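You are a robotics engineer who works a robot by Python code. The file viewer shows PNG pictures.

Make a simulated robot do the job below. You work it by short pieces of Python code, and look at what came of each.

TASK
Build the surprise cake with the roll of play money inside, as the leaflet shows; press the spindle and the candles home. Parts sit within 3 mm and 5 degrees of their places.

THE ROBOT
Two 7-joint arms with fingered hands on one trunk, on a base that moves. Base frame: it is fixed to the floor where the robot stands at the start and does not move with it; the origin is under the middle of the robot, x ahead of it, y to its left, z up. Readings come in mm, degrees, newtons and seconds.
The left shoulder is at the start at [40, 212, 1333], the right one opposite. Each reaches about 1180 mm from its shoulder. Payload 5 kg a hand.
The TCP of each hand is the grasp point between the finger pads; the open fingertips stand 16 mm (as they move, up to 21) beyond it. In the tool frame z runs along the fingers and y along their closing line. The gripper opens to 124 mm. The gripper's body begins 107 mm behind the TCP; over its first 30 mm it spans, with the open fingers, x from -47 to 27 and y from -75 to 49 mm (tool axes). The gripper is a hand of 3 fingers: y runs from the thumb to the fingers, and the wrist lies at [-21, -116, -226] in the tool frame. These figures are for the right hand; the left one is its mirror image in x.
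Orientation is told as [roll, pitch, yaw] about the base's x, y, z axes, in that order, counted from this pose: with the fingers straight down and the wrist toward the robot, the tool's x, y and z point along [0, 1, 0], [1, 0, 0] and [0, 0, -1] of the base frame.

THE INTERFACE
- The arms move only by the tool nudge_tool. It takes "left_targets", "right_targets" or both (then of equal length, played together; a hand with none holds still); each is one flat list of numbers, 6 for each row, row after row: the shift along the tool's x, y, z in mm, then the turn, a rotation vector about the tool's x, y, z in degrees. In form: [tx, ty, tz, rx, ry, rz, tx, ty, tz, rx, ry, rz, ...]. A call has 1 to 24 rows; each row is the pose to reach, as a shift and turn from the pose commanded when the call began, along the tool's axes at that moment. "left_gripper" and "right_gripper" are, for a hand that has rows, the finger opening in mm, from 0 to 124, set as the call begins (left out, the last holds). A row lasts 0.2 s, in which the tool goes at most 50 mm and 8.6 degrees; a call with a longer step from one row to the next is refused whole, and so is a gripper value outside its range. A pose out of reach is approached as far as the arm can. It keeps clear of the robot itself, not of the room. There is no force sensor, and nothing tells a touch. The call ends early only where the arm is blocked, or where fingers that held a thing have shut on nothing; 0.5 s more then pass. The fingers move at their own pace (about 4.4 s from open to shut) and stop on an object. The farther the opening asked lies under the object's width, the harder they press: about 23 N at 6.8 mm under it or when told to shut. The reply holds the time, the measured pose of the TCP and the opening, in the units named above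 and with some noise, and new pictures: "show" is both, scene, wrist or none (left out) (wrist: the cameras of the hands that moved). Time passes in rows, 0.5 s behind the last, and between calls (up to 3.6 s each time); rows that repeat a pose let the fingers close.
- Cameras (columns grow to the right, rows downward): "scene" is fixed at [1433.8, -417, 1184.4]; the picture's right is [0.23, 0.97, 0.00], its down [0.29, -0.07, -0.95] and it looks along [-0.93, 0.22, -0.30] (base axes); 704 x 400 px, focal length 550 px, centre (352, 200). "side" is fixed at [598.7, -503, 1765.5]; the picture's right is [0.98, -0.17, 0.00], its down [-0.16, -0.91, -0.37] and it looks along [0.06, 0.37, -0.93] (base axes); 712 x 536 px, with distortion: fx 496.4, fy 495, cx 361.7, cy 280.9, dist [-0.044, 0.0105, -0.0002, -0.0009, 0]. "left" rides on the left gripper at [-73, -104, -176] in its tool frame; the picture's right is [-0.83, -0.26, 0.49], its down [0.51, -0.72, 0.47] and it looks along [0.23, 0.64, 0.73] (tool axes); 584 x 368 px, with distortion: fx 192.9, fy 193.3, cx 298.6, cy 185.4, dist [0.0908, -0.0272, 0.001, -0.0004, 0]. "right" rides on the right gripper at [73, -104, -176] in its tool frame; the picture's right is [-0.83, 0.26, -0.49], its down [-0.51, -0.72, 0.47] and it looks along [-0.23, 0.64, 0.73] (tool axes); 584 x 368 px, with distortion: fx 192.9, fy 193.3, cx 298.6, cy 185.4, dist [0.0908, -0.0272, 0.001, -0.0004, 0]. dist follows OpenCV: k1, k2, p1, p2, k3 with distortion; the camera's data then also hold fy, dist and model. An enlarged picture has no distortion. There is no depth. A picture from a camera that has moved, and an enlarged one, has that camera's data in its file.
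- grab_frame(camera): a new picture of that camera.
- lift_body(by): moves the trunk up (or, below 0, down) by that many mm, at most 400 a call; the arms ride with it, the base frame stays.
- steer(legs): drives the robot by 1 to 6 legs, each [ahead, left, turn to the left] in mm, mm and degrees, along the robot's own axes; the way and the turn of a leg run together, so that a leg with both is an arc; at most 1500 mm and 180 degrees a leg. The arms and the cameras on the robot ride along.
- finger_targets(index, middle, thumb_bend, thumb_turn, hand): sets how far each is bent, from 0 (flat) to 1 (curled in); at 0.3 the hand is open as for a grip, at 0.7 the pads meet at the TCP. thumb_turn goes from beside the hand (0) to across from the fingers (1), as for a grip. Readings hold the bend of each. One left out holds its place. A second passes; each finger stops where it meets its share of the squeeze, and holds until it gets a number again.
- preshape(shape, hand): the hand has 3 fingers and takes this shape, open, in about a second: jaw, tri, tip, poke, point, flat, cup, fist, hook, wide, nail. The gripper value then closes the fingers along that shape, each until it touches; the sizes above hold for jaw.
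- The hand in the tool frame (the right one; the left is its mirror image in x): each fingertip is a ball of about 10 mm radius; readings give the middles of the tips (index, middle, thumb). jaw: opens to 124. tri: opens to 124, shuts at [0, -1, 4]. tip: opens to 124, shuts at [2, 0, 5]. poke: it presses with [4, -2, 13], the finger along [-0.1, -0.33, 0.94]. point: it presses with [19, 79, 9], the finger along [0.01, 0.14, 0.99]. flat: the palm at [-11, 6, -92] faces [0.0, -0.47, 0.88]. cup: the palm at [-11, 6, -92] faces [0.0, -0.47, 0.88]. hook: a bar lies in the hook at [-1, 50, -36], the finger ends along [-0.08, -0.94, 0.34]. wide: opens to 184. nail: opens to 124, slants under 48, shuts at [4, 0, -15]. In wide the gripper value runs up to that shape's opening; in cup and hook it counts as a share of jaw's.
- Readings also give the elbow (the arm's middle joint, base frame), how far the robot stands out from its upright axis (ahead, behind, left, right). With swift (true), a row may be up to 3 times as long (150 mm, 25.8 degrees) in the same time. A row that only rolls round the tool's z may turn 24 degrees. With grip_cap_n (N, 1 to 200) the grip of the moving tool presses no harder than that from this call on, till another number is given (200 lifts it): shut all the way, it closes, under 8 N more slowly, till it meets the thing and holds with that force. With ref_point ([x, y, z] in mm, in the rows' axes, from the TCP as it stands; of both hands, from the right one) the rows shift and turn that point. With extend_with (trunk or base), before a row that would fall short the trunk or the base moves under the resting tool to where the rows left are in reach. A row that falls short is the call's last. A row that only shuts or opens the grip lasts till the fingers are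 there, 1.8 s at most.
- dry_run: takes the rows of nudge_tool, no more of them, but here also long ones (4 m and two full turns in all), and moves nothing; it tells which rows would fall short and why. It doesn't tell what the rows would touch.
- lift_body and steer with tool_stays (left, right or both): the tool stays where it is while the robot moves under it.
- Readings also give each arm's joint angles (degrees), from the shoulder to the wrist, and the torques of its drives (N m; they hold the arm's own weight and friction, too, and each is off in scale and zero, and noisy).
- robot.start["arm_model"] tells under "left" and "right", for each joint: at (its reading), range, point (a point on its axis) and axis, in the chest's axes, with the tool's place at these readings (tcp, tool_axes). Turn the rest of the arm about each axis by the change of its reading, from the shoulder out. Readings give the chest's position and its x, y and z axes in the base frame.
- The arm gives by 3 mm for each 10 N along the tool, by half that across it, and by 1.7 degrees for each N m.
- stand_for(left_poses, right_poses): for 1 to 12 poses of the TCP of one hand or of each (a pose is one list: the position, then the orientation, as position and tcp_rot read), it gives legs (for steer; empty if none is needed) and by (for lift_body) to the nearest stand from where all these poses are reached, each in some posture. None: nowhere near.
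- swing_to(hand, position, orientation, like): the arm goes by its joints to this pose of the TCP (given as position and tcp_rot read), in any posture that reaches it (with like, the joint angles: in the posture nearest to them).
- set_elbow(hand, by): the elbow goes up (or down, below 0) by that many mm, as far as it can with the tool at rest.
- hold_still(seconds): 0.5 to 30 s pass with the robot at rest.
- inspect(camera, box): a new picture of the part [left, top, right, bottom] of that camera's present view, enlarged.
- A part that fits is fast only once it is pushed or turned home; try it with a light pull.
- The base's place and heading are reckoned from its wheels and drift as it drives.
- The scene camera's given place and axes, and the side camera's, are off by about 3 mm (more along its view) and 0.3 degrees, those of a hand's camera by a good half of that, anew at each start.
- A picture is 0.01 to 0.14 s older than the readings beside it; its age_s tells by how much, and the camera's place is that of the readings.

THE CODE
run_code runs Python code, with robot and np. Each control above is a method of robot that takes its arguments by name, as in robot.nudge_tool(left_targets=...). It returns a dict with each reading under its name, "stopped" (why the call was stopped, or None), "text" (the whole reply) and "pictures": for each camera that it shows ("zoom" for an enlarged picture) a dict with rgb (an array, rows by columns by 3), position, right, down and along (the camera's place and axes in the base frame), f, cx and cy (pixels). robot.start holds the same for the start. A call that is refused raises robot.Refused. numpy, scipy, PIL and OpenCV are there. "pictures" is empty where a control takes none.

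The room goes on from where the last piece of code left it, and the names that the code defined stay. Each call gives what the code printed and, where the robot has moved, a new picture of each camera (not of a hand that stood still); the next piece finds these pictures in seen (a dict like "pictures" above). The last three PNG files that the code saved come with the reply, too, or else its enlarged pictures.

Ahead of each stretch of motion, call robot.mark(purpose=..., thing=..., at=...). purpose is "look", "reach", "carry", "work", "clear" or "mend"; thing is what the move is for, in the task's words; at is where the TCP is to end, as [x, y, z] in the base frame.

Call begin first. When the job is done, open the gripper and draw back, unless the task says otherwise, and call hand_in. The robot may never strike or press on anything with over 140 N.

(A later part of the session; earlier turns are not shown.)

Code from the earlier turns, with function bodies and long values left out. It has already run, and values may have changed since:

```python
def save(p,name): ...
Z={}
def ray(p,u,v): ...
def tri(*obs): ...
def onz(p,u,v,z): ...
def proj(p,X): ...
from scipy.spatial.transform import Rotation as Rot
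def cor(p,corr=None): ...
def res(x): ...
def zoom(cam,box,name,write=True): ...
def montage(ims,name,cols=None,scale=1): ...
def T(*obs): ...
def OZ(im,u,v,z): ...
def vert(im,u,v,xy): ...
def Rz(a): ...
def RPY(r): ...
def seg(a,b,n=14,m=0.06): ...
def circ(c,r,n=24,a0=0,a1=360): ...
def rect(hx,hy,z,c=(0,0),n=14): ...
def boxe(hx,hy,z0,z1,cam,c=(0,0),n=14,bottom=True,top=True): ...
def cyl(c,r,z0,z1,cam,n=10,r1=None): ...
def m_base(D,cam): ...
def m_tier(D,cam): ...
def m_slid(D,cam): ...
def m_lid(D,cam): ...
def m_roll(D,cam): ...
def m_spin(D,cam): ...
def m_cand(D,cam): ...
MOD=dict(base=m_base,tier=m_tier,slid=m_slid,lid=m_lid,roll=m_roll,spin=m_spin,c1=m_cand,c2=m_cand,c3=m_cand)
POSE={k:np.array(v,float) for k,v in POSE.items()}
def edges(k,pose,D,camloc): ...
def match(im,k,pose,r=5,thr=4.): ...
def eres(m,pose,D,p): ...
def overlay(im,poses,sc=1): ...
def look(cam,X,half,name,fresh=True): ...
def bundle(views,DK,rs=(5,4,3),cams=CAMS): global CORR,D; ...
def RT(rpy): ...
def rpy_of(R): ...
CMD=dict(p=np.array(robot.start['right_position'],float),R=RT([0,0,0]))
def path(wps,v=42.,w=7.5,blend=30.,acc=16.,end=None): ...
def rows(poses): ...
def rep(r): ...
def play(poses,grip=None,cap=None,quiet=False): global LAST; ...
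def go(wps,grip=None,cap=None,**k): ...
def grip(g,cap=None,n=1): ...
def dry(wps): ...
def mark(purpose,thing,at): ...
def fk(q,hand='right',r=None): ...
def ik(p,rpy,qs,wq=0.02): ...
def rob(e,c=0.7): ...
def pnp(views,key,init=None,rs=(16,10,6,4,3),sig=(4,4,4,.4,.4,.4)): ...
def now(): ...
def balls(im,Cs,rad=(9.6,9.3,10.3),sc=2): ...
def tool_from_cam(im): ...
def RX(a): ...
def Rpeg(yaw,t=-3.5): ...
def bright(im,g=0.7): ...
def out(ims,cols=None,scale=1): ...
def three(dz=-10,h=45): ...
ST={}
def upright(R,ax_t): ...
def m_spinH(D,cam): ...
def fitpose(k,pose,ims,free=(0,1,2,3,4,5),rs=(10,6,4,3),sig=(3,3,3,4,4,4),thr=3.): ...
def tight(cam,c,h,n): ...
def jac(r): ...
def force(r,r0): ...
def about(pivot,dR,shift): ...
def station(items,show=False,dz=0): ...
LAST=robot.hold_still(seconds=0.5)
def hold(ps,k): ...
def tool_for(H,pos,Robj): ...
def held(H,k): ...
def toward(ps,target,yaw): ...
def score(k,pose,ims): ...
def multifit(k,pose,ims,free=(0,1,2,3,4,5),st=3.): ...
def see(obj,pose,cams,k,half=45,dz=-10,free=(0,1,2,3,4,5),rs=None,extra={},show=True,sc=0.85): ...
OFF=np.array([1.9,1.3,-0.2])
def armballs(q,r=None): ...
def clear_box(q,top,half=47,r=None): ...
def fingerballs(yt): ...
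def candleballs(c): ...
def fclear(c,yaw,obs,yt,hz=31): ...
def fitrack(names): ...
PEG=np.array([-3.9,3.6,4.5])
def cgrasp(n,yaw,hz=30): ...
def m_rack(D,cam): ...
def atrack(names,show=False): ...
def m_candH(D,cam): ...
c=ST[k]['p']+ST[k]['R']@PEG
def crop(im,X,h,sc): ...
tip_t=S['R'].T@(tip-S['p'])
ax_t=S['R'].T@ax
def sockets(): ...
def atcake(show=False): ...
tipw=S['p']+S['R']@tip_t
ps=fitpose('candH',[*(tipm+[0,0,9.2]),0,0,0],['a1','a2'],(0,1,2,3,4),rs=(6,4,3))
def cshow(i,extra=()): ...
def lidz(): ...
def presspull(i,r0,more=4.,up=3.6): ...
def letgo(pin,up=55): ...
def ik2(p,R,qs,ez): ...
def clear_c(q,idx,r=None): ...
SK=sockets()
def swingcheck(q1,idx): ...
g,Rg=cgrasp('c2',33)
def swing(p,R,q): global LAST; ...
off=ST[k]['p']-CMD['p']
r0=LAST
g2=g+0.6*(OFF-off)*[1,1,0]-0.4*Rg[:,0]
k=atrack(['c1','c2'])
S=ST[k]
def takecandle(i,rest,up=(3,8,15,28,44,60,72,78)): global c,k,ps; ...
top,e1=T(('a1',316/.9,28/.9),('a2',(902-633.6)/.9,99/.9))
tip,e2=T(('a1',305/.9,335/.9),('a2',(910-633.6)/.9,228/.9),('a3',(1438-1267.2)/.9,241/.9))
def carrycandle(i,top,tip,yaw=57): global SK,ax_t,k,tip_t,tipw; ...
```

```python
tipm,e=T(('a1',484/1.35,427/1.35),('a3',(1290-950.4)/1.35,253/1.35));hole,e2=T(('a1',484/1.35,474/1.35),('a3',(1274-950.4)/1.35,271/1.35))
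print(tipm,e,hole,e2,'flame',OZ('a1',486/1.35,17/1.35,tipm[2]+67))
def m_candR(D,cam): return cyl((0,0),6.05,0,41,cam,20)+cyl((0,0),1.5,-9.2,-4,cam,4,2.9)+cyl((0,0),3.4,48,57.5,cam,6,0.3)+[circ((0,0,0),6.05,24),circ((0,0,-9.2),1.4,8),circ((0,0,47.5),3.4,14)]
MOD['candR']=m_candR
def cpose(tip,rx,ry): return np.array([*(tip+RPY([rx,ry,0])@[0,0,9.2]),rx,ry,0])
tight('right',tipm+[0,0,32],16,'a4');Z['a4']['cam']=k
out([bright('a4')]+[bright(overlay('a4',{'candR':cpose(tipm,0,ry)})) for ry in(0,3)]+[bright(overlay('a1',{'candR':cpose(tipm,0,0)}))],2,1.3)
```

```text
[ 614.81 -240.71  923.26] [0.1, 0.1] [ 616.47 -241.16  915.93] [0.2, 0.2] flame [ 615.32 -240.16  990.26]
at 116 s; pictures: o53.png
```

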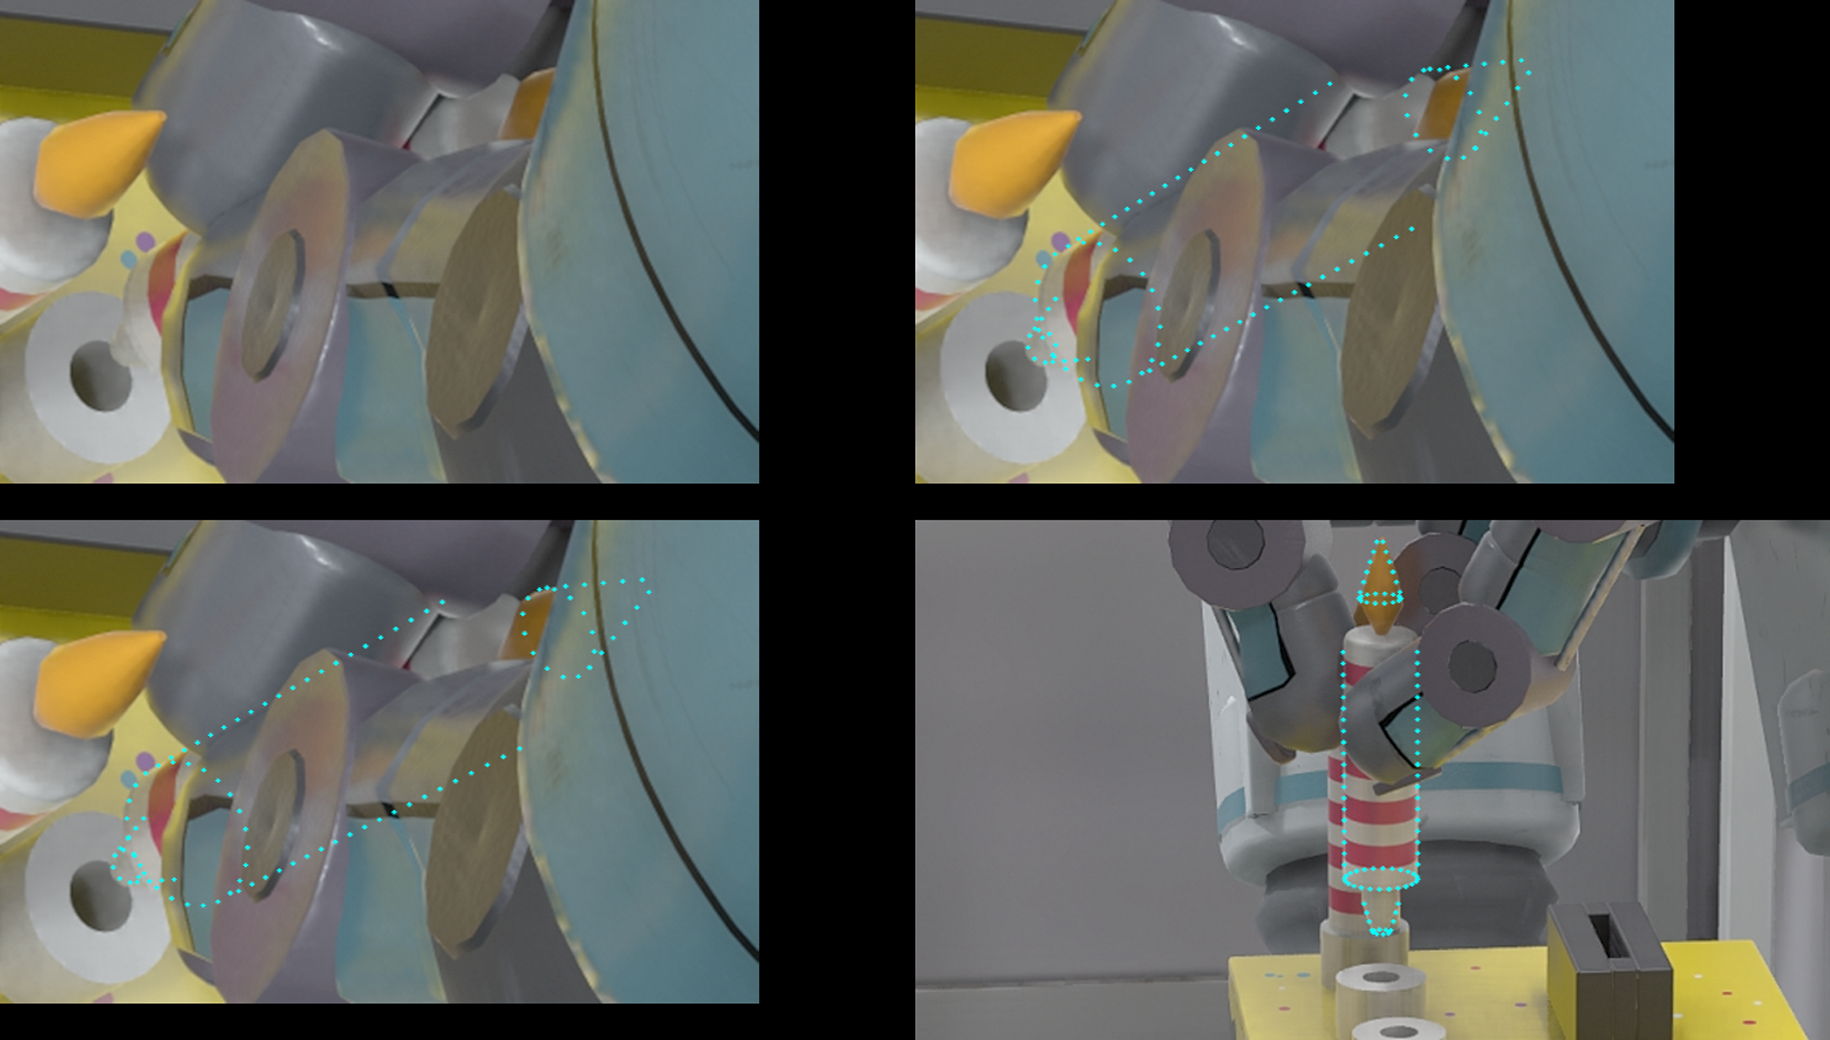

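```python
def insertcandle(i,tipm,hole,rx,ry):
    global k,r0,tip_t
    S=ST[k];tip_t=S['R'].T@(tipm-S['p']);h=tipm[2]-hole[2]
    p,R=about(tipm,RPY([rx,ry,0]),[*(0.85*(hole-tipm)[:2]),0])
    mark('work','candle',p-[0,0,h+9.2])
    play([(p-[0,0,z],R) for z in((h-2.2)/2,h-2.2)]);r0=LAST
    k=atcake();S=ST[k];tw=S['p']+S['R']@tip_t;e=hole-tw;print('err',e);assert np.linalg.norm(e[:2])<1.4
    p=CMD['p']+[*(0.6*e[:2]),0];d=-e[2]+9.2+1.6
    play([(p-[0,0,z],R) for z in np.linspace(0,d,7)[1:]]);print('F',force(LAST,r0))
    cshow(i)
insertcandle(1,tipm,hole,0.4,-1.3)
```

```text
t 117.2 stop None pos [608.7, -242.3, 961.0] rot [-4.7, -3.5, 57.3] w 0.1 | cmd [ 608.4  -242.34  960.71] [-4.72 -3.8  57.26]
  tips [[8.7, 3.5, 4.1], [-15.9, 10.6, 5.9], [-0.5, -9.4, 2.6]] q [74.8, 69.6, -72.5, 117.1, 79.3, -43.2, -14.3] elbow [214.2, -650.2, 1237.3] tq [26.37, 15.38, 16.68, 3.53, 0.12, 1.49, 0.16]
right34 [ 0.33  0.68 -2.01 -0.07  0.14 -0.01] med 0.5 393
  tool [ 609.41 -241.89  960.32] [-4.61 -3.52 57.34] minus cmd [ 1.    0.45 -0.39] [0.11 0.29 0.07]
err [ 0.34  0.44 -0.7 ]
t 118.8 stop None pos [607.8, -241.0, 950.0] rot [-4.9, -3.6, 57.3] w 0.1 | cmd [ 608.61 -242.08  949.21] [-4.72 -3.8  57.26]
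  tips [[8.7, 3.5, 4.1], [-16.3, 10.9, 5.2], [-0.5, -9.4, 2.6]] q [74.0, 69.1, -72.7, 116.6, 78.5, -42.4, -14.4] elbow [216.9, -647.0, 1229.9] tq [23.76, 14.26, 15.65, 5.35, 0.02, 1.26, 0.07]
F [ 0.32 -1.32  2.74]
candH [ 616.4  -241.1   915.94   -0.36    0.      0.  ] med 0.66 [45]
at 119 s; pictures: scene, right, side, o54.png
```

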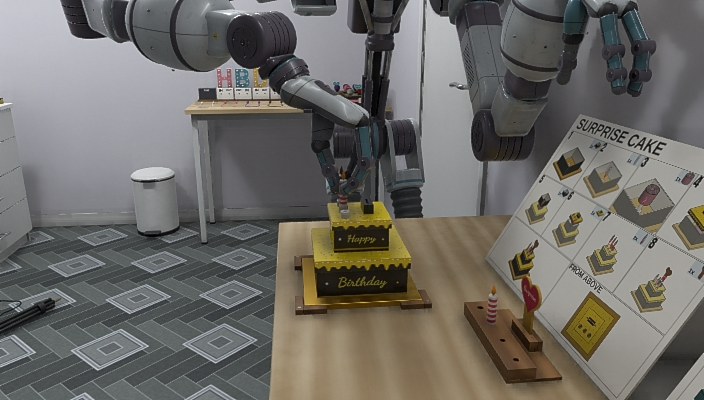

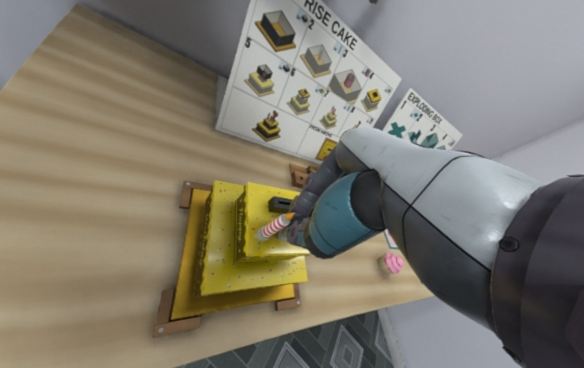

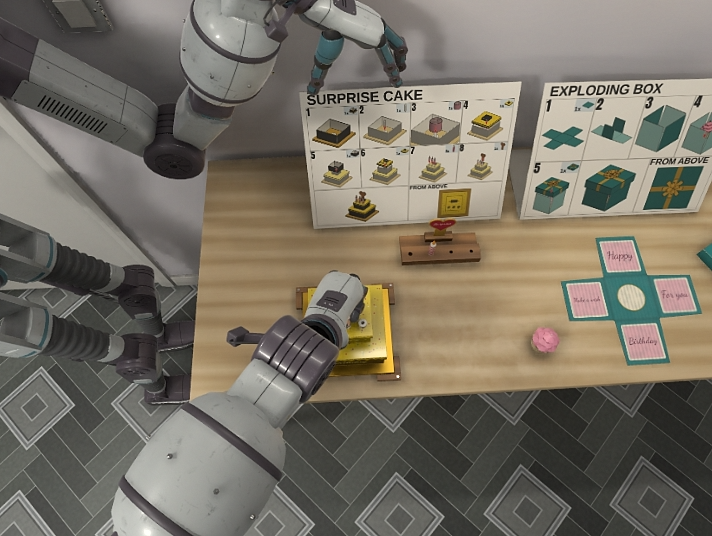

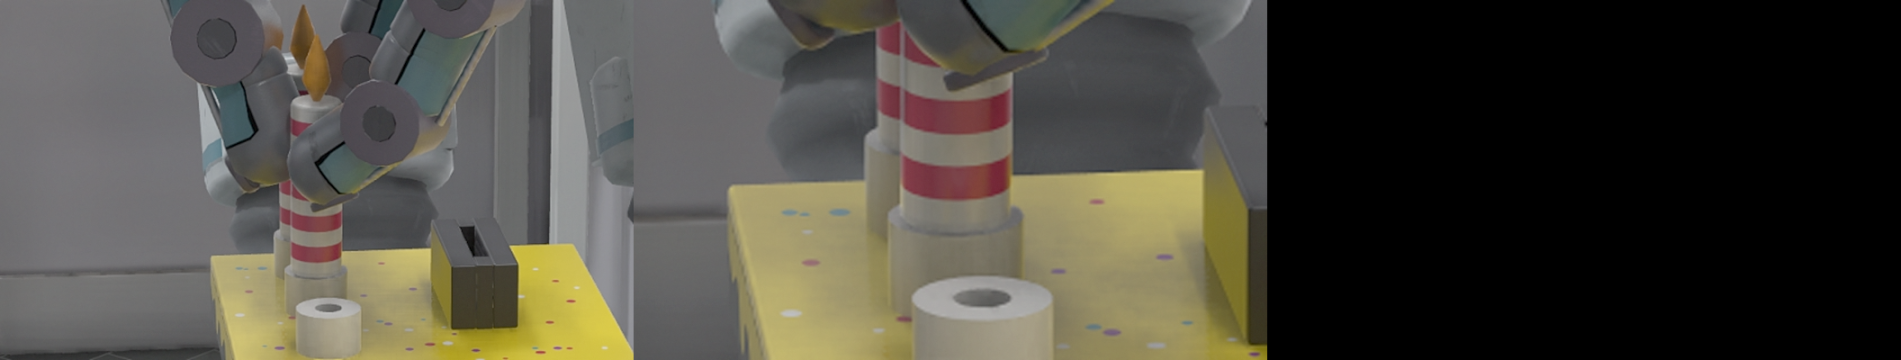

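```python
pin=presspull(1,r0,4.,3.2)
```

```text
t 119.5 stop None pos [609.0, -241.6, 949.7] rot [-4.9, -3.7, 57.3] w 0.1 | cmd [ 608.61 -242.08  945.21] [-4.72 -3.8  57.26]
  tips [[8.7, 0.8, 3.9], [-16.0, 10.2, 6.0], [0.4, -10.1, 3.0]] q [73.8, 69.2, -72.7, 116.6, 78.3, -42.2, -14.4] elbow [216.9, -645.6, 1230.2] tq [20.21, 14.1, 12.5, 4.16, 0.12, 0.45, 0.27]
F press [ 1.21 -1.54  8.34]
t 120.4 stop None pos [607.6, -241.0, 952.2] rot [-4.8, -3.6, 57.3] w 0.1 | cmd [ 608.61 -242.08  952.41] [-4.72 -3.8  57.26]
  tips [[8.7, 1.9, 4.3], [-15.9, 10.4, 6.1], [-0.1, -10.0, 2.4]] q [74.1, 69.2, -72.4, 116.7, 78.7, -42.7, -14.4] elbow [214.2, -650.7, 1234.2] tq [26.07, 13.67, 16.1, 4.34, 0.26, 1.22, 0.23]
F pull [ 1.05 -0.71  0.89]
slid [ 619.04 -217.93  907.82   -1.05    1.83   -7.22] med 0.42 [175, 99]
at 121 s; pictures: scene, right, side, o55.png
```

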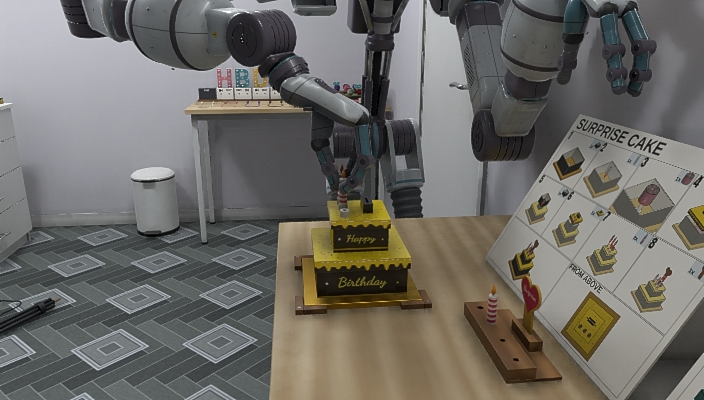

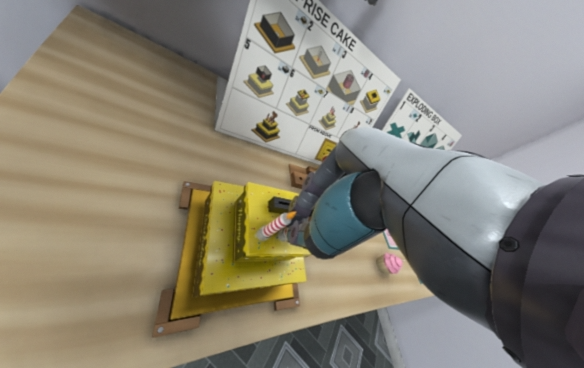

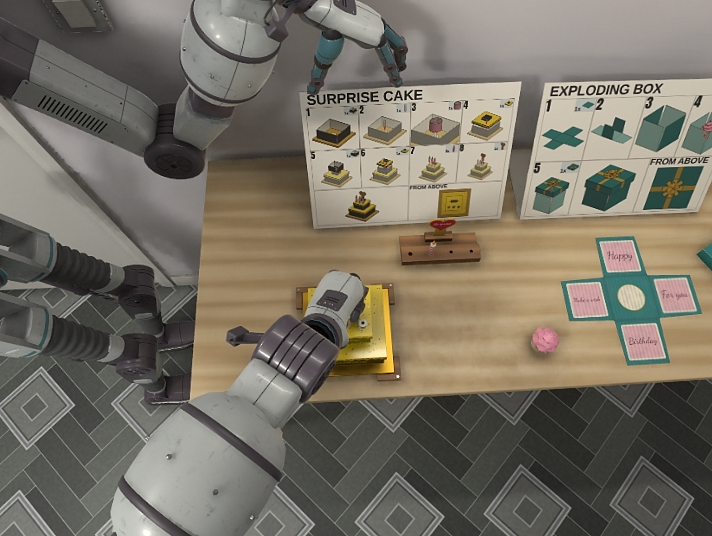

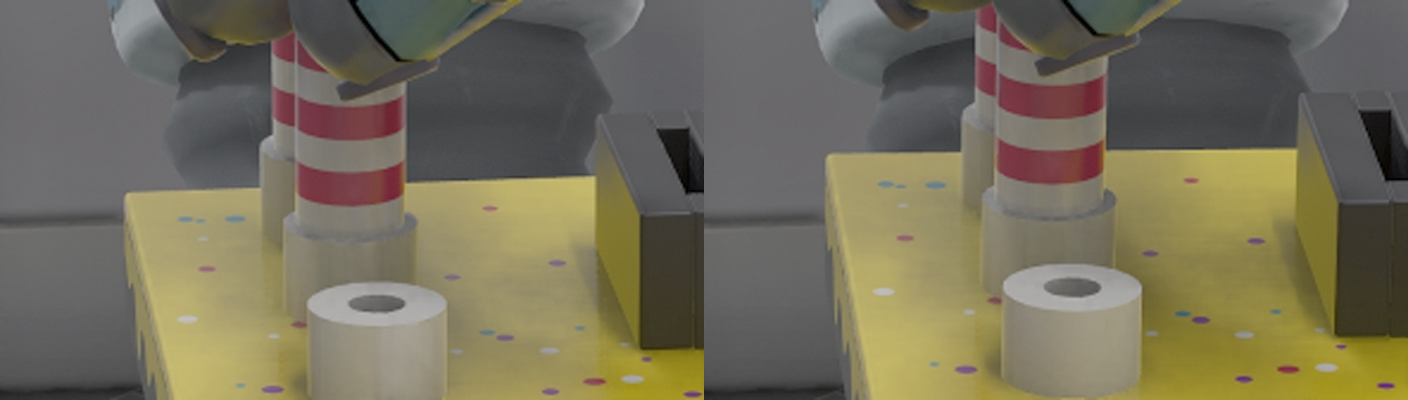

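```python
R=CMD['R'];p=pin+[-1.0,-0.8,-0.2]
play([(p,R)],quiet=True)
mark('clear','candle',p+[0,0,60])
grip(22);assert LAST['right_width']>12
lidz()
g,Rg=cgrasp('c1',0)
mark('reach','candle',g)
P=path([(p+[0,0,78],R),(p+[70,45,70],Rot.from_rotvec([0,0,-0.35]).as_matrix()@R),(g+[-3,-2,100],Rg),(g+[0,0,52],Rg)],blend=22,acc=10,end=8)
d=robot.dry_run(right_targets=rows(P))['text'];print(d[:30],len(P));assert d.startswith('every')
play(P);print(clear_c(LAST['right_joint angles'],[0,1]))
k=atrack(['c1']);off=ST[k]['p']-CMD['p']
look('left',[823,-80,820],40,'k2');look('scene',[823,-80,820],40,'k3');look('right',[823,-80,820],30,'k1');Z['k1']['cam']=k
fitpose('c1',POSE['c1'],['k1','k2','k3'],(0,1),rs=(7,4,3))
q2=ik2(g,Rg,np.array(LAST['right_joint angles']),LAST['right_elbow'][2]-24);print(clear_c(q2,[0,1]))
three(-25,55)
```

```text
t 122.8 stop None pos [607.1, -242.1, 948.6] rot [-4.7, -3.6, 57.3] w 24.6 | cmd [ 607.61 -242.88  949.01] [-4.72 -3.8  57.26]
  tips [[8.6, 21.6, 5.0], [-16.7, 21.1, 5.2], [-0.5, -22.0, 2.7]] q [73.7, 69.3, -72.5, 116.7, 78.6, -42.3, -14.5] elbow [215.2, -647.0, 1231.6] tq [25.57, 14.47, 17.19, 5.64, 0.27, 1.25, 0.13]
slid [ 619.41 -216.6   905.59    0.02    0.13   -6.85] med 0.38 [175, 95]
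every row is in reach
right fi 17
t 126.6 stop None pos [817.5, -78.8, 887.1] rot [-1.7, -4.7, 0.0] w 23.9 | cmd [817.5  -77.04 886.2 ] [-1.43 -4.57  0.1 ]
  tips [[8.6, 21.6, 5.0], [-16.7, 21.1, 5.2], [-0.5, -22.0, 2.7]] q [74.9, 32.1, -72.7, 91.3, 26.8, -68.6, 61.8] elbow [403.0, -436.7, 1119.1] tq [41.01, 3.89, 17.01, 7.46, -1.14, 0.88, 0.19]
(53, 104)
right35 [-1.26 -1.45 -1.59 -0.14  0.11 -0.05] med 0.27 126
  tool [820.41 -76.08 886.76] [-1.42 -4.6   0.13] minus cmd [2.91 0.96 0.56] [ 0.01 -0.03  0.03]
c1 [822.5 -79.2 799.9   0.    0.    0. ] med 0.35 [32, 17, 32]
(10, 61)
at 127 s; pictures: scene, right, side, o56.png
```

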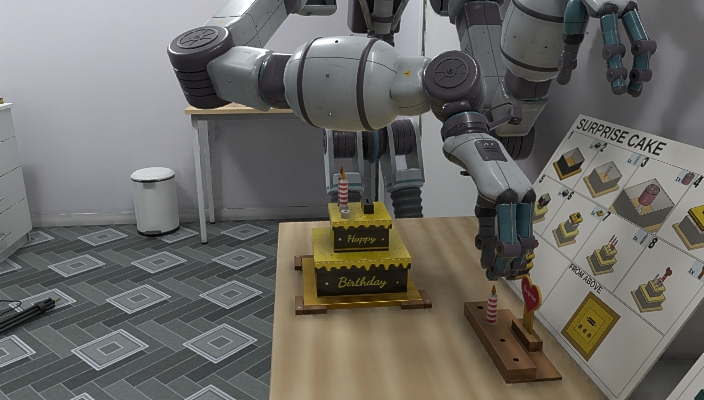

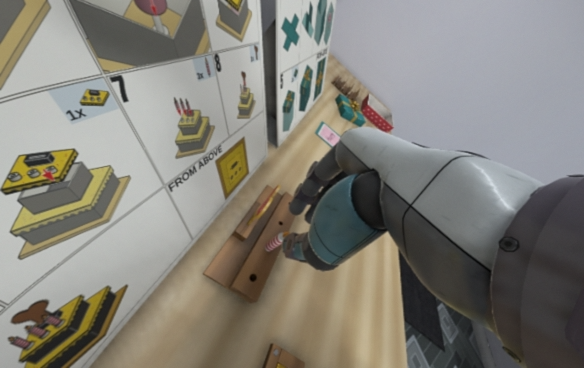

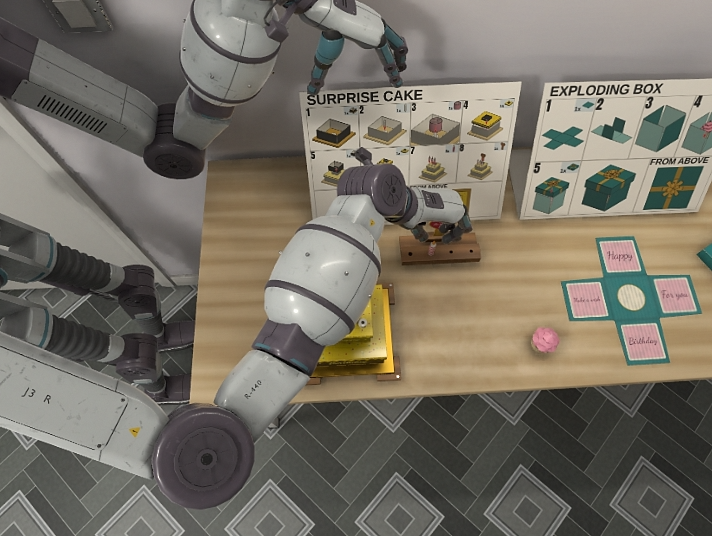

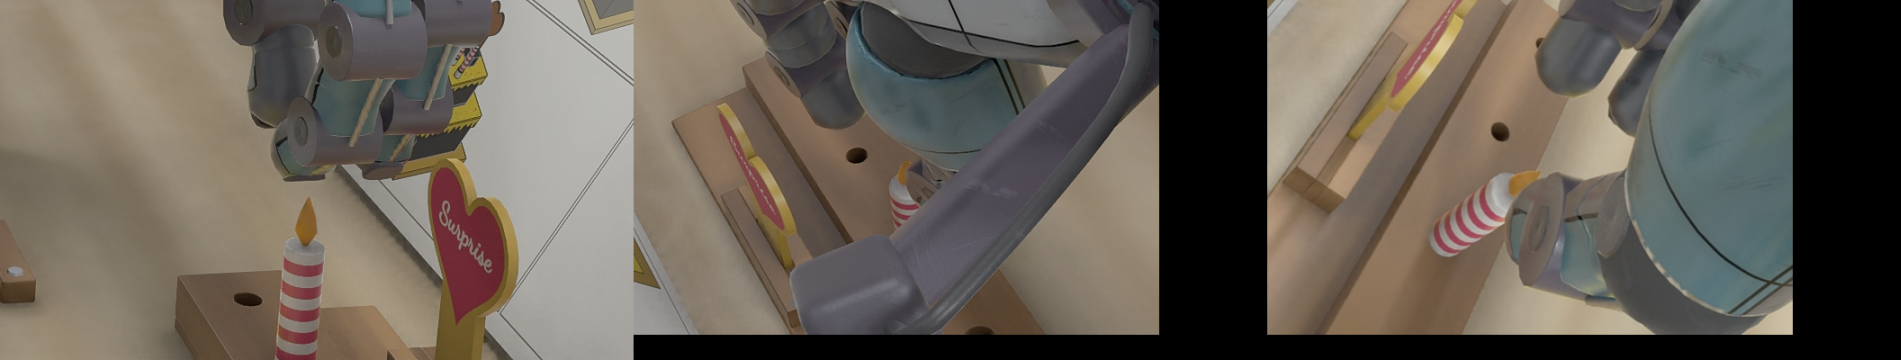

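```python
look('side',[823,-80,820],40,'k4')
POSE['c1']=fitpose('c1',POSE['c1'],['k4','k3'],(0,1),rs=(7,4,3))
LAST=robot.set_elbow(hand='right',by=55);rep(LAST)
k=atrack(['c1']);off=ST[k]['p']-CMD['p'];assert np.linalg.norm(off-OFF)<3
g,Rg=cgrasp('c1',0);r0=LAST
g2=g+0.6*(OFF-off)*[1,1,0]-0.6*Rg[:,0]
go([(g2,Rg)],v=14,acc=7,end=5);print('F',force(LAST,r0),clear_c(LAST['right_joint angles'],[0,1]))
k=atrack(['c1']);S=ST[k];print('candle in tool',S['R'].T@(POSE['c1'][:3]+[0,0,30]-S['p']))
three(-5,40)
```

```text
c1 [823.44 -79.79 799.9    0.     0.     0.  ] med 0.26 [32, 32]
t 127.7 stop None pos [817.9, -77.0, 885.9] rot [-1.4, -4.7, 0.2] w 23.9 | cmd [817.5  -77.04 886.2 ] [-1.43 -4.57  0.1 ]
  tips [[8.6, 21.6, 5.0], [-16.7, 21.1, 5.2], [-0.5, -22.0, 2.7]] q [84.3, 33.6, -86.3, 91.3, 31.2, -64.3, 70.2] elbow [426.7, -442.8, 1177.5] tq [40.72, 3.79, 17.7, 5.6, -1.11, 0.31, 0.06]
right36 [-0.8  -1.65 -2.93 -0.14  0.07 -0.04] med 0.28 125
  tool [820.4  -75.55 886.27] [-1.37 -4.67  0.12] minus cmd [2.9  1.49 0.07] [ 0.06 -0.1   0.02]
t 129.4 stop None pos [816.2, -78.2, 834.3] rot [-1.4, -4.7, 0.2] w 23.9 | cmd [816.99 -77.8  834.22] [-1.43 -4.57  0.1 ]
  tips [[8.6, 21.6, 5.0], [-16.7, 21.1, 5.2], [-0.5, -22.0, 2.7]] q [81.7, 32.3, -88.4, 87.9, 28.1, -60.6, 72.2] elbow [423.5, -437.4, 1155.6] tq [40.93, 1.57, 16.64, 3.62, -1.32, 0.71, 0.14]
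F [-5.13 -1.81  4.62] (35, 83)
right37 [-2.66 -1.86 -1.83 -0.23  0.12 -0.05] med 0.23 114
  tool [819.08 -76.43 833.94] [-1.47 -4.6   0.11] minus cmd [ 2.09  1.37 -0.28] [-0.03 -0.03  0.01]
candle in tool [-3.25  4.01  4.46]
at 129 s; pictures: scene, right, side, o57.png
```

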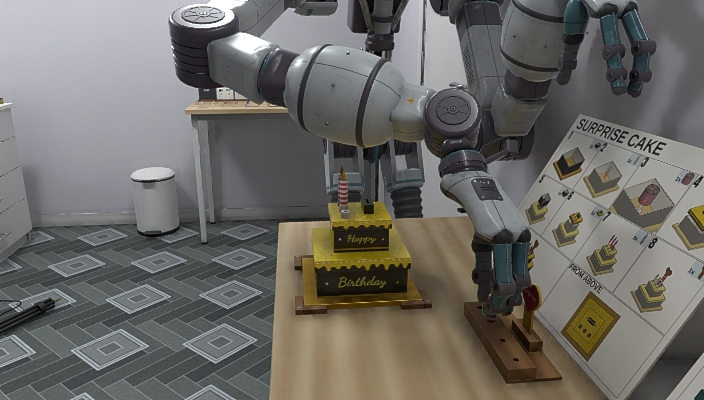

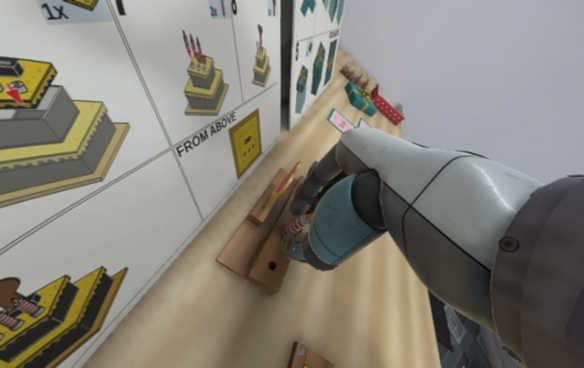

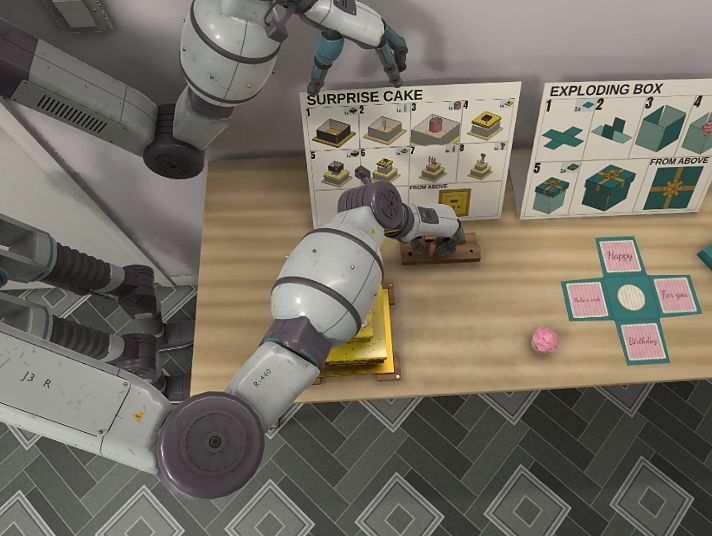

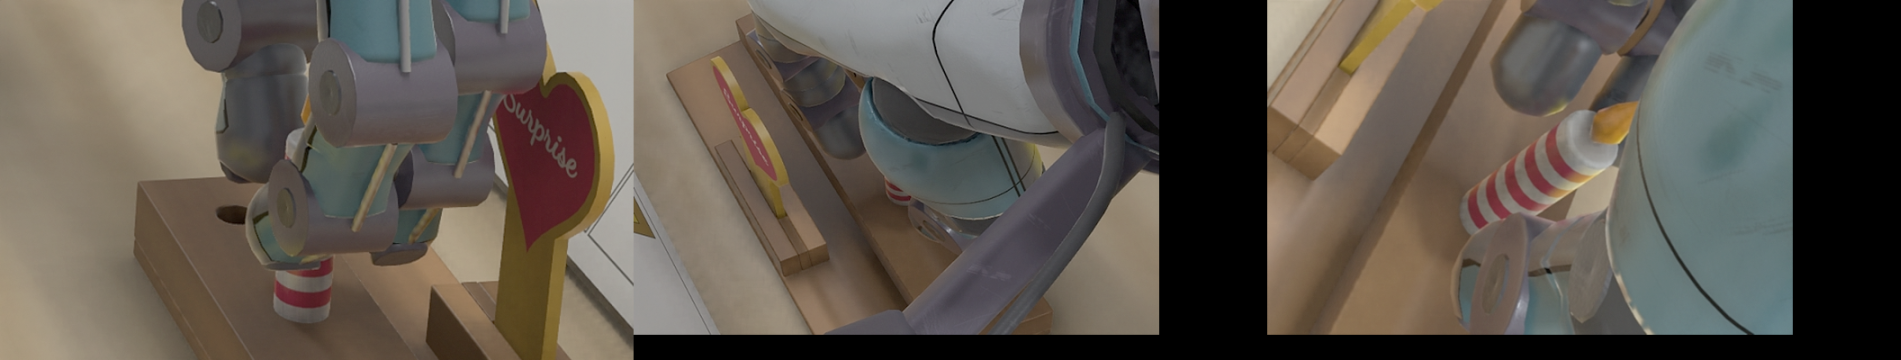

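```python
r0=LAST;grip(0,cap=14)
mark('carry','candle',SK[2]+[-7,0,35])
p,R=CMD['p'].copy(),CMD['R']
play([(p+[0,0,z],R) for z in(3,8,15,28,44,60,72,78)])
k=atrack([]);c=ST[k]['p']+ST[k]['R']@PEG
look('scene',c-[0,0,5],36,'a1');tight('side',c,18,'a2');look('right',c-[0,0,5],24,'a3');Z['a3']['cam']=k
ps=fitpose('candH',[*(c-[0,0,28]),0,0,0],['a1','a2'],(0,1,2,3,4),rs=(10,6,4,3))
out([bright(i) for i in('a1','a2','a3')],3,0.9)
```

```text
t 131.4 stop None pos [816.5, -78.3, 834.1] rot [-1.4, -4.7, 0.2] w 1.5 | cmd [816.99 -77.8  834.22] [-1.43 -4.57  0.1 ]
  tips [[8.8, 10.3, 5.4], [-14.5, 7.8, 4.4], [1.2, -10.7, 2.5]] q [81.7, 32.3, -88.4, 87.8, 28.1, -60.5, 72.2] elbow [423.5, -437.4, 1155.6] tq [41.3, 4.0, 16.02, 5.65, -1.14, 0.51, 0.11]
t 133.5 stop None pos [816.0, -77.6, 911.6] rot [-1.4, -4.5, 0.1] w 0.0 | cmd [816.99 -77.8  912.22] [-1.43 -4.57  0.1 ]
  tips [[7.6, 9.5, 5.1], [-16.3, 7.7, 4.2], [0.3, -10.0, 2.5]] q [86.2, 34.2, -86.1, 92.9, 33.5, -65.9, 69.6] elbow [430.1, -449.5, 1188.5] tq [42.05, 1.66, 17.28, 5.17, -1.27, 0.66, 0.11]
right38 [-1.84 -1.68 -2.2   0.04  0.14 -0.04] med 0.19 96
  tool [818.91 -76.22 911.13] [-1.26 -4.44  0.09] minus cmd [ 1.92  1.57 -1.08] [ 0.17  0.13 -0.01]
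candH [822.8  -79.96 878.73   0.81   0.4    0.  ] med 0.51 [35, 31]
at 134 s; pictures: scene, right, side, o58.png
```

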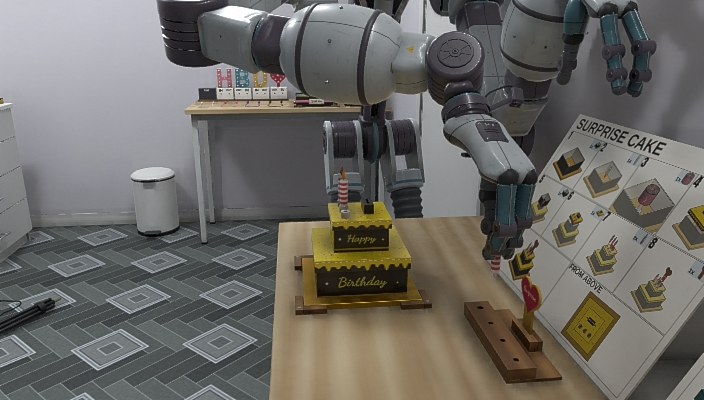

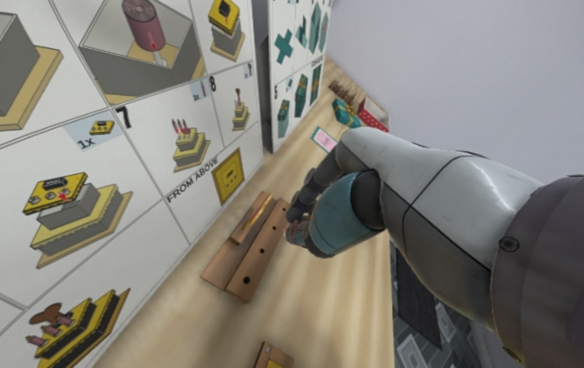

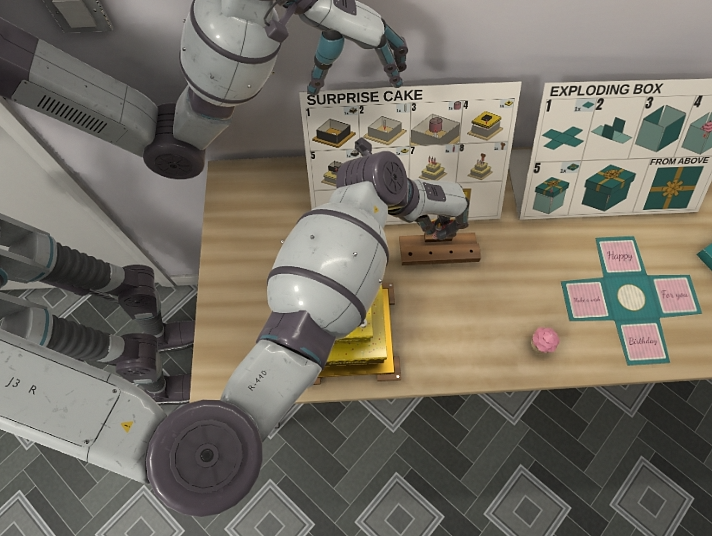

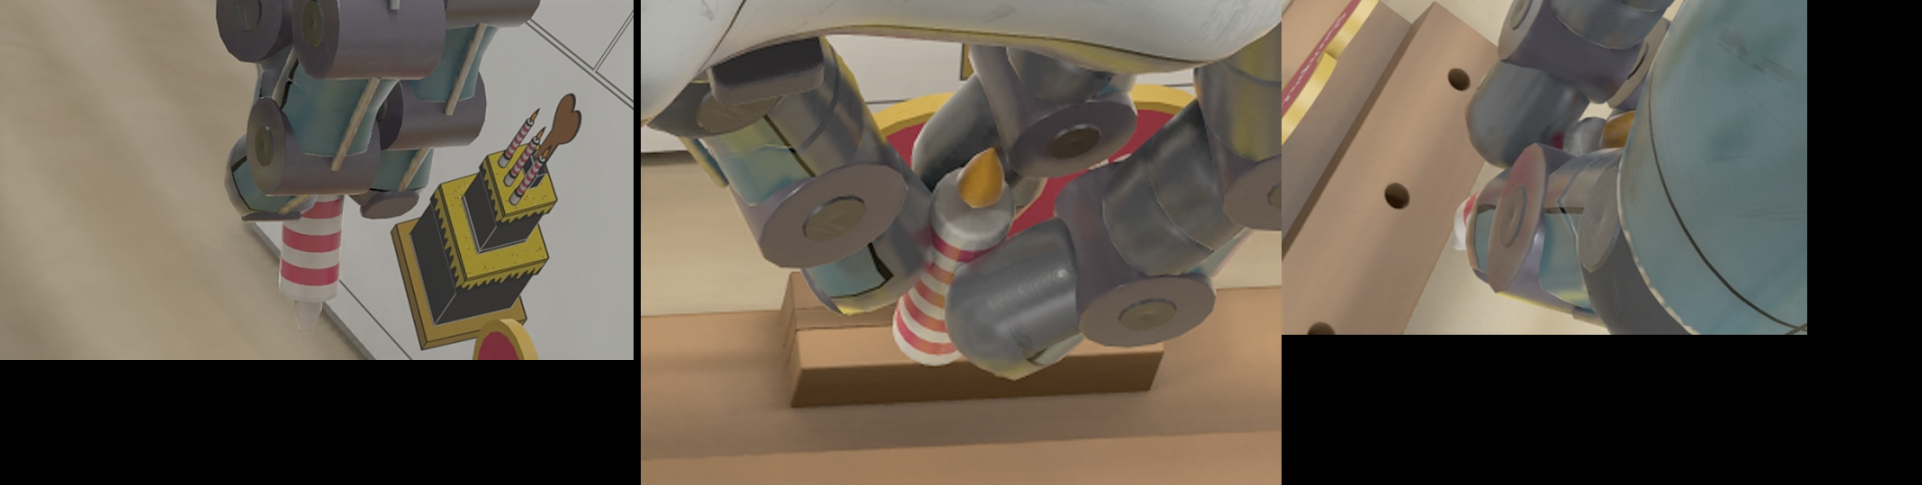

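```python
tip,e2=T(('a1',306/.9,328/.9),('a3',(1460-1281.6)/.9,242/.9));top=OZ('a2',(994-640.8)/.9,146/.9,tip[2]+67);print(tip,e2,top)
POSE['slid']=np.array([619.41,-216.6,905.6,0.02,0.13,-6.85])
POSE['slid']=see('slid',POSE['slid'],['scene','side'],k,half=70,dz=-3,free=(0,1,5),show=False);SK=sockets()
POSE['lid']=see('lid',POSE['lid'],['scene','side'],k,half=100,free=(0,1,5),show=False)
OFF=np.array([1.3,0.8,0.])
carrycandle(2,top,tip,60)
```

```text
[823.07 -79.82 868.37] [0.2, 0.2] [823.47 -80.69 935.37]
slid best [ 619.52 -216.7   905.6     0.02    0.13   -6.83] [166, 165, 165, 90, 89, 78, 71, 52, 44]
lid best [ 618.17 -217.69  852.57   -0.27    0.13   -6.81] [158, 158, 157, 154, 138, 124, 124, 123, 123]
[-2.66  0.83 43.02] [-0.03  0.08 -1.  ]
[ 638.4  -246.57  965.57] [-2.01 -4.78 60.15]
every row is in reach
right fi 17
t 137.4 stop None pos [638.0, -244.8, 965.1] rot [-1.8, -4.9, 60.1] w 0.0 | cmd [ 638.4  -246.57  965.57] [-2.01 -4.78 60.15]
  tips [[9.1, 8.3, 3.6], [-16.3, 7.7, 4.2], [-0.3, -8.5, 2.7]] q [90.2, 67.7, -89.1, 110.0, 94.9, -38.8, -26.1] elbow [245.5, -642.3, 1271.1] tq [29.73, 8.0, 16.76, 4.11, 0.52, 1.26, 0.43]
right39 [ 1.23 -0.54 -1.92 -0.16  0.14 -0.11] med 0.49 397
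  tool [ 639.51 -245.57  966.05] [-1.73 -4.83 60.24] minus cmd [1.11 1.   0.47] [ 0.28 -0.05  0.09]
pred tip [ 645.14 -243.68  923.35] socket [ 645.5  -244.02  915.89] axis [ 0.22 -0.18]
at 137 s; pictures: scene, right, side, o59.png
```

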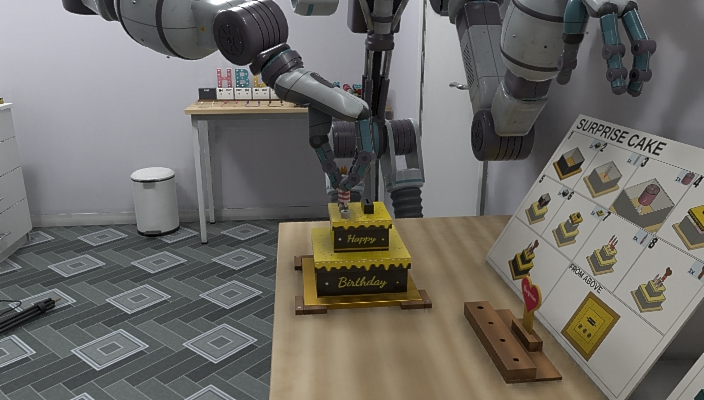

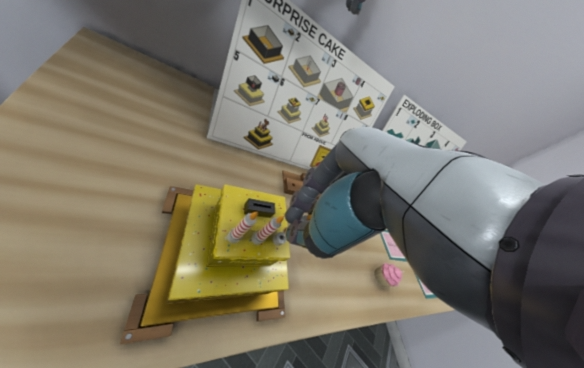

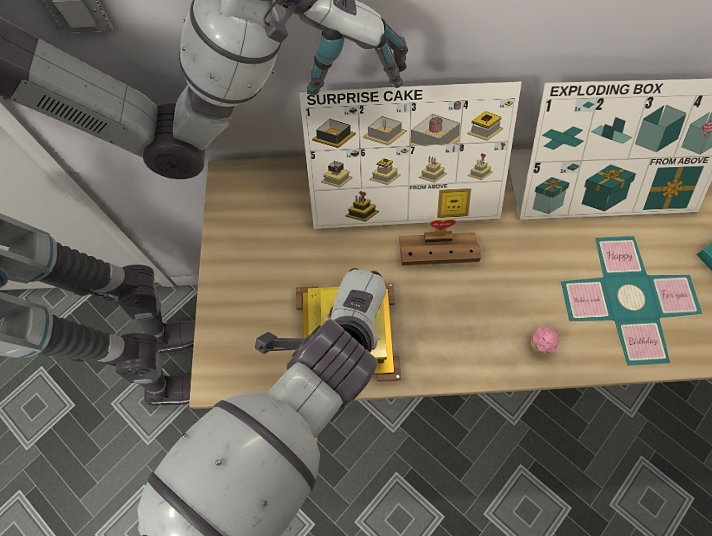

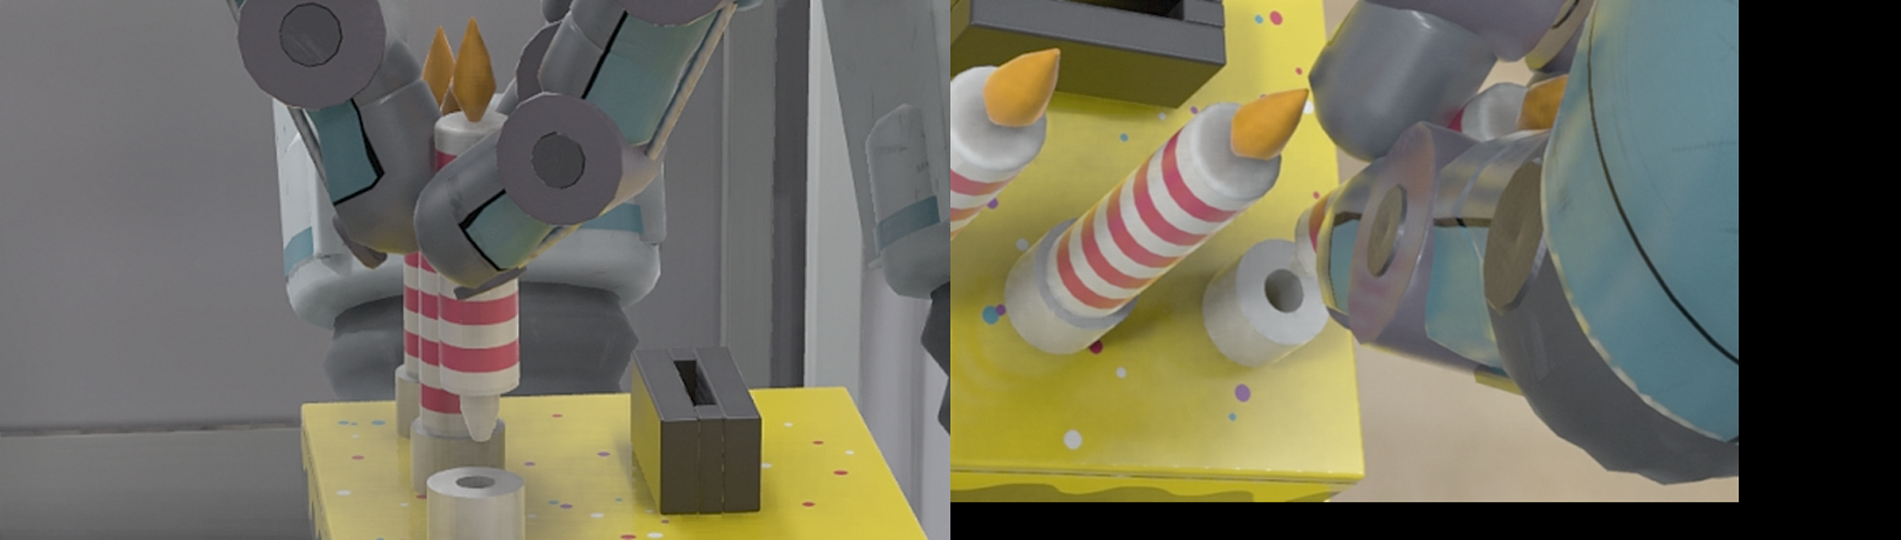

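```python
tipm,e=T(('a1',481/1.35,438/1.35),('a3',(1297-950.4)/1.35,267/1.35));hole,e2=T(('a1',475.5/1.35,482/1.35),('a3',(1283.5-950.4)/1.35,291/1.35))
fl=vert('a1',473/1.35,16/1.35,tipm);print(tipm,e,hole,e2,'flame',fl)
rx=-np.degrees((fl[1]-tipm[1])/67);print(rx)
tight('right',tipm+[0,0,32],16,'a4');Z['a4']['cam']=k
out([bright('a4')]+[bright(overlay('a4',{'candR':cpose(tipm,rx+0.2*ry,ry)})) for ry in(0,-2.5)]+[bright(overlay('a1',{'candR':cpose(tipm,rx,0)}))],2,1.2)
```

```text
[ 644.27 -242.96  922.45] [0.2, 0.2] [ 645.6  -244.12  915.83] [0.2, 0.2] flame [ 644.08 -243.82  989.37]
0.7398545733641669
at 137 s; pictures: o60.png
```

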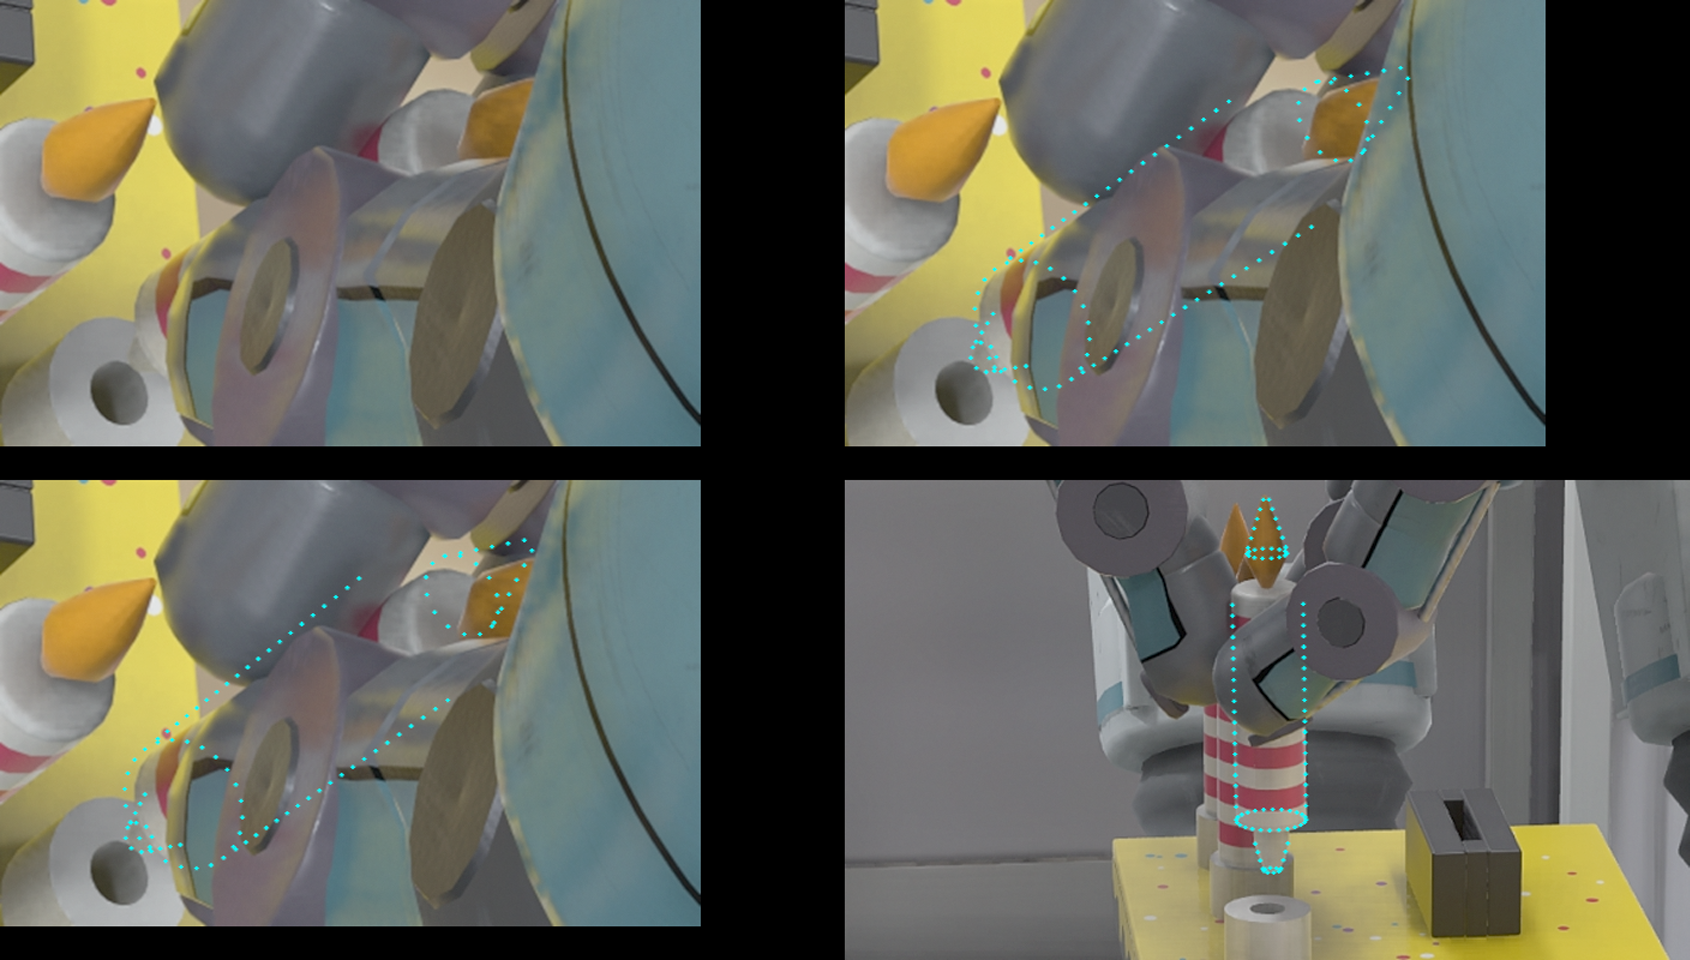

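```python
tipm=tipm+[0.25,-0.05,0.05]
insertcandle(2,tipm,hole,-0.8,-0.7)
```

```text
t 138.0 stop None pos [637.6, -246.3, 961.9] rot [-2.9, -4.7, 60.3] w 0.0 | cmd [ 638.79 -246.91  961.07] [-3.02 -4.44 60.22]
  tips [[9.1, 8.3, 3.6], [-16.3, 7.7, 4.2], [-0.3, -8.5, 2.7]] q [90.1, 67.7, -89.4, 110.4, 92.9, -38.3, -25.2] elbow [244.6, -642.2, 1272.3] tq [28.37, 6.77, 16.8, 4.72, 0.4, 1.29, 0.25]
right40 [ 0.67 -0.03 -2.19 -0.15  0.07 -0.2 ] med 0.48 395
  tool [ 639.9  -246.05  962.25] [-2.82 -4.59 60.33] minus cmd [1.11 0.86 1.18] [ 0.2  -0.15  0.1 ]
err [ 0.06 -0.06 -2.93]
t 139.4 stop None pos [637.8, -247.1, 949.1] rot [-2.9, -4.8, 60.3] w 0.0 | cmd [ 638.83 -246.95  947.34] [-3.02 -4.44 60.22]
  tips [[9.1, 8.3, 3.6], [-16.3, 7.7, 4.2], [-0.3, -8.5, 2.7]] q [88.9, 67.4, -89.6, 109.8, 92.4, -37.3, -25.6] elbow [246.3, -641.1, 1267.4] tq [26.94, 7.7, 15.73, 2.44, 0.1, 0.93, 0.21]
F [-0.78  1.7   2.5 ]
candH [ 645.5  -243.94  915.89   -0.07    0.      0.  ] med 0.43 [39]
at 139 s; pictures: scene, right, side, o61.png
```

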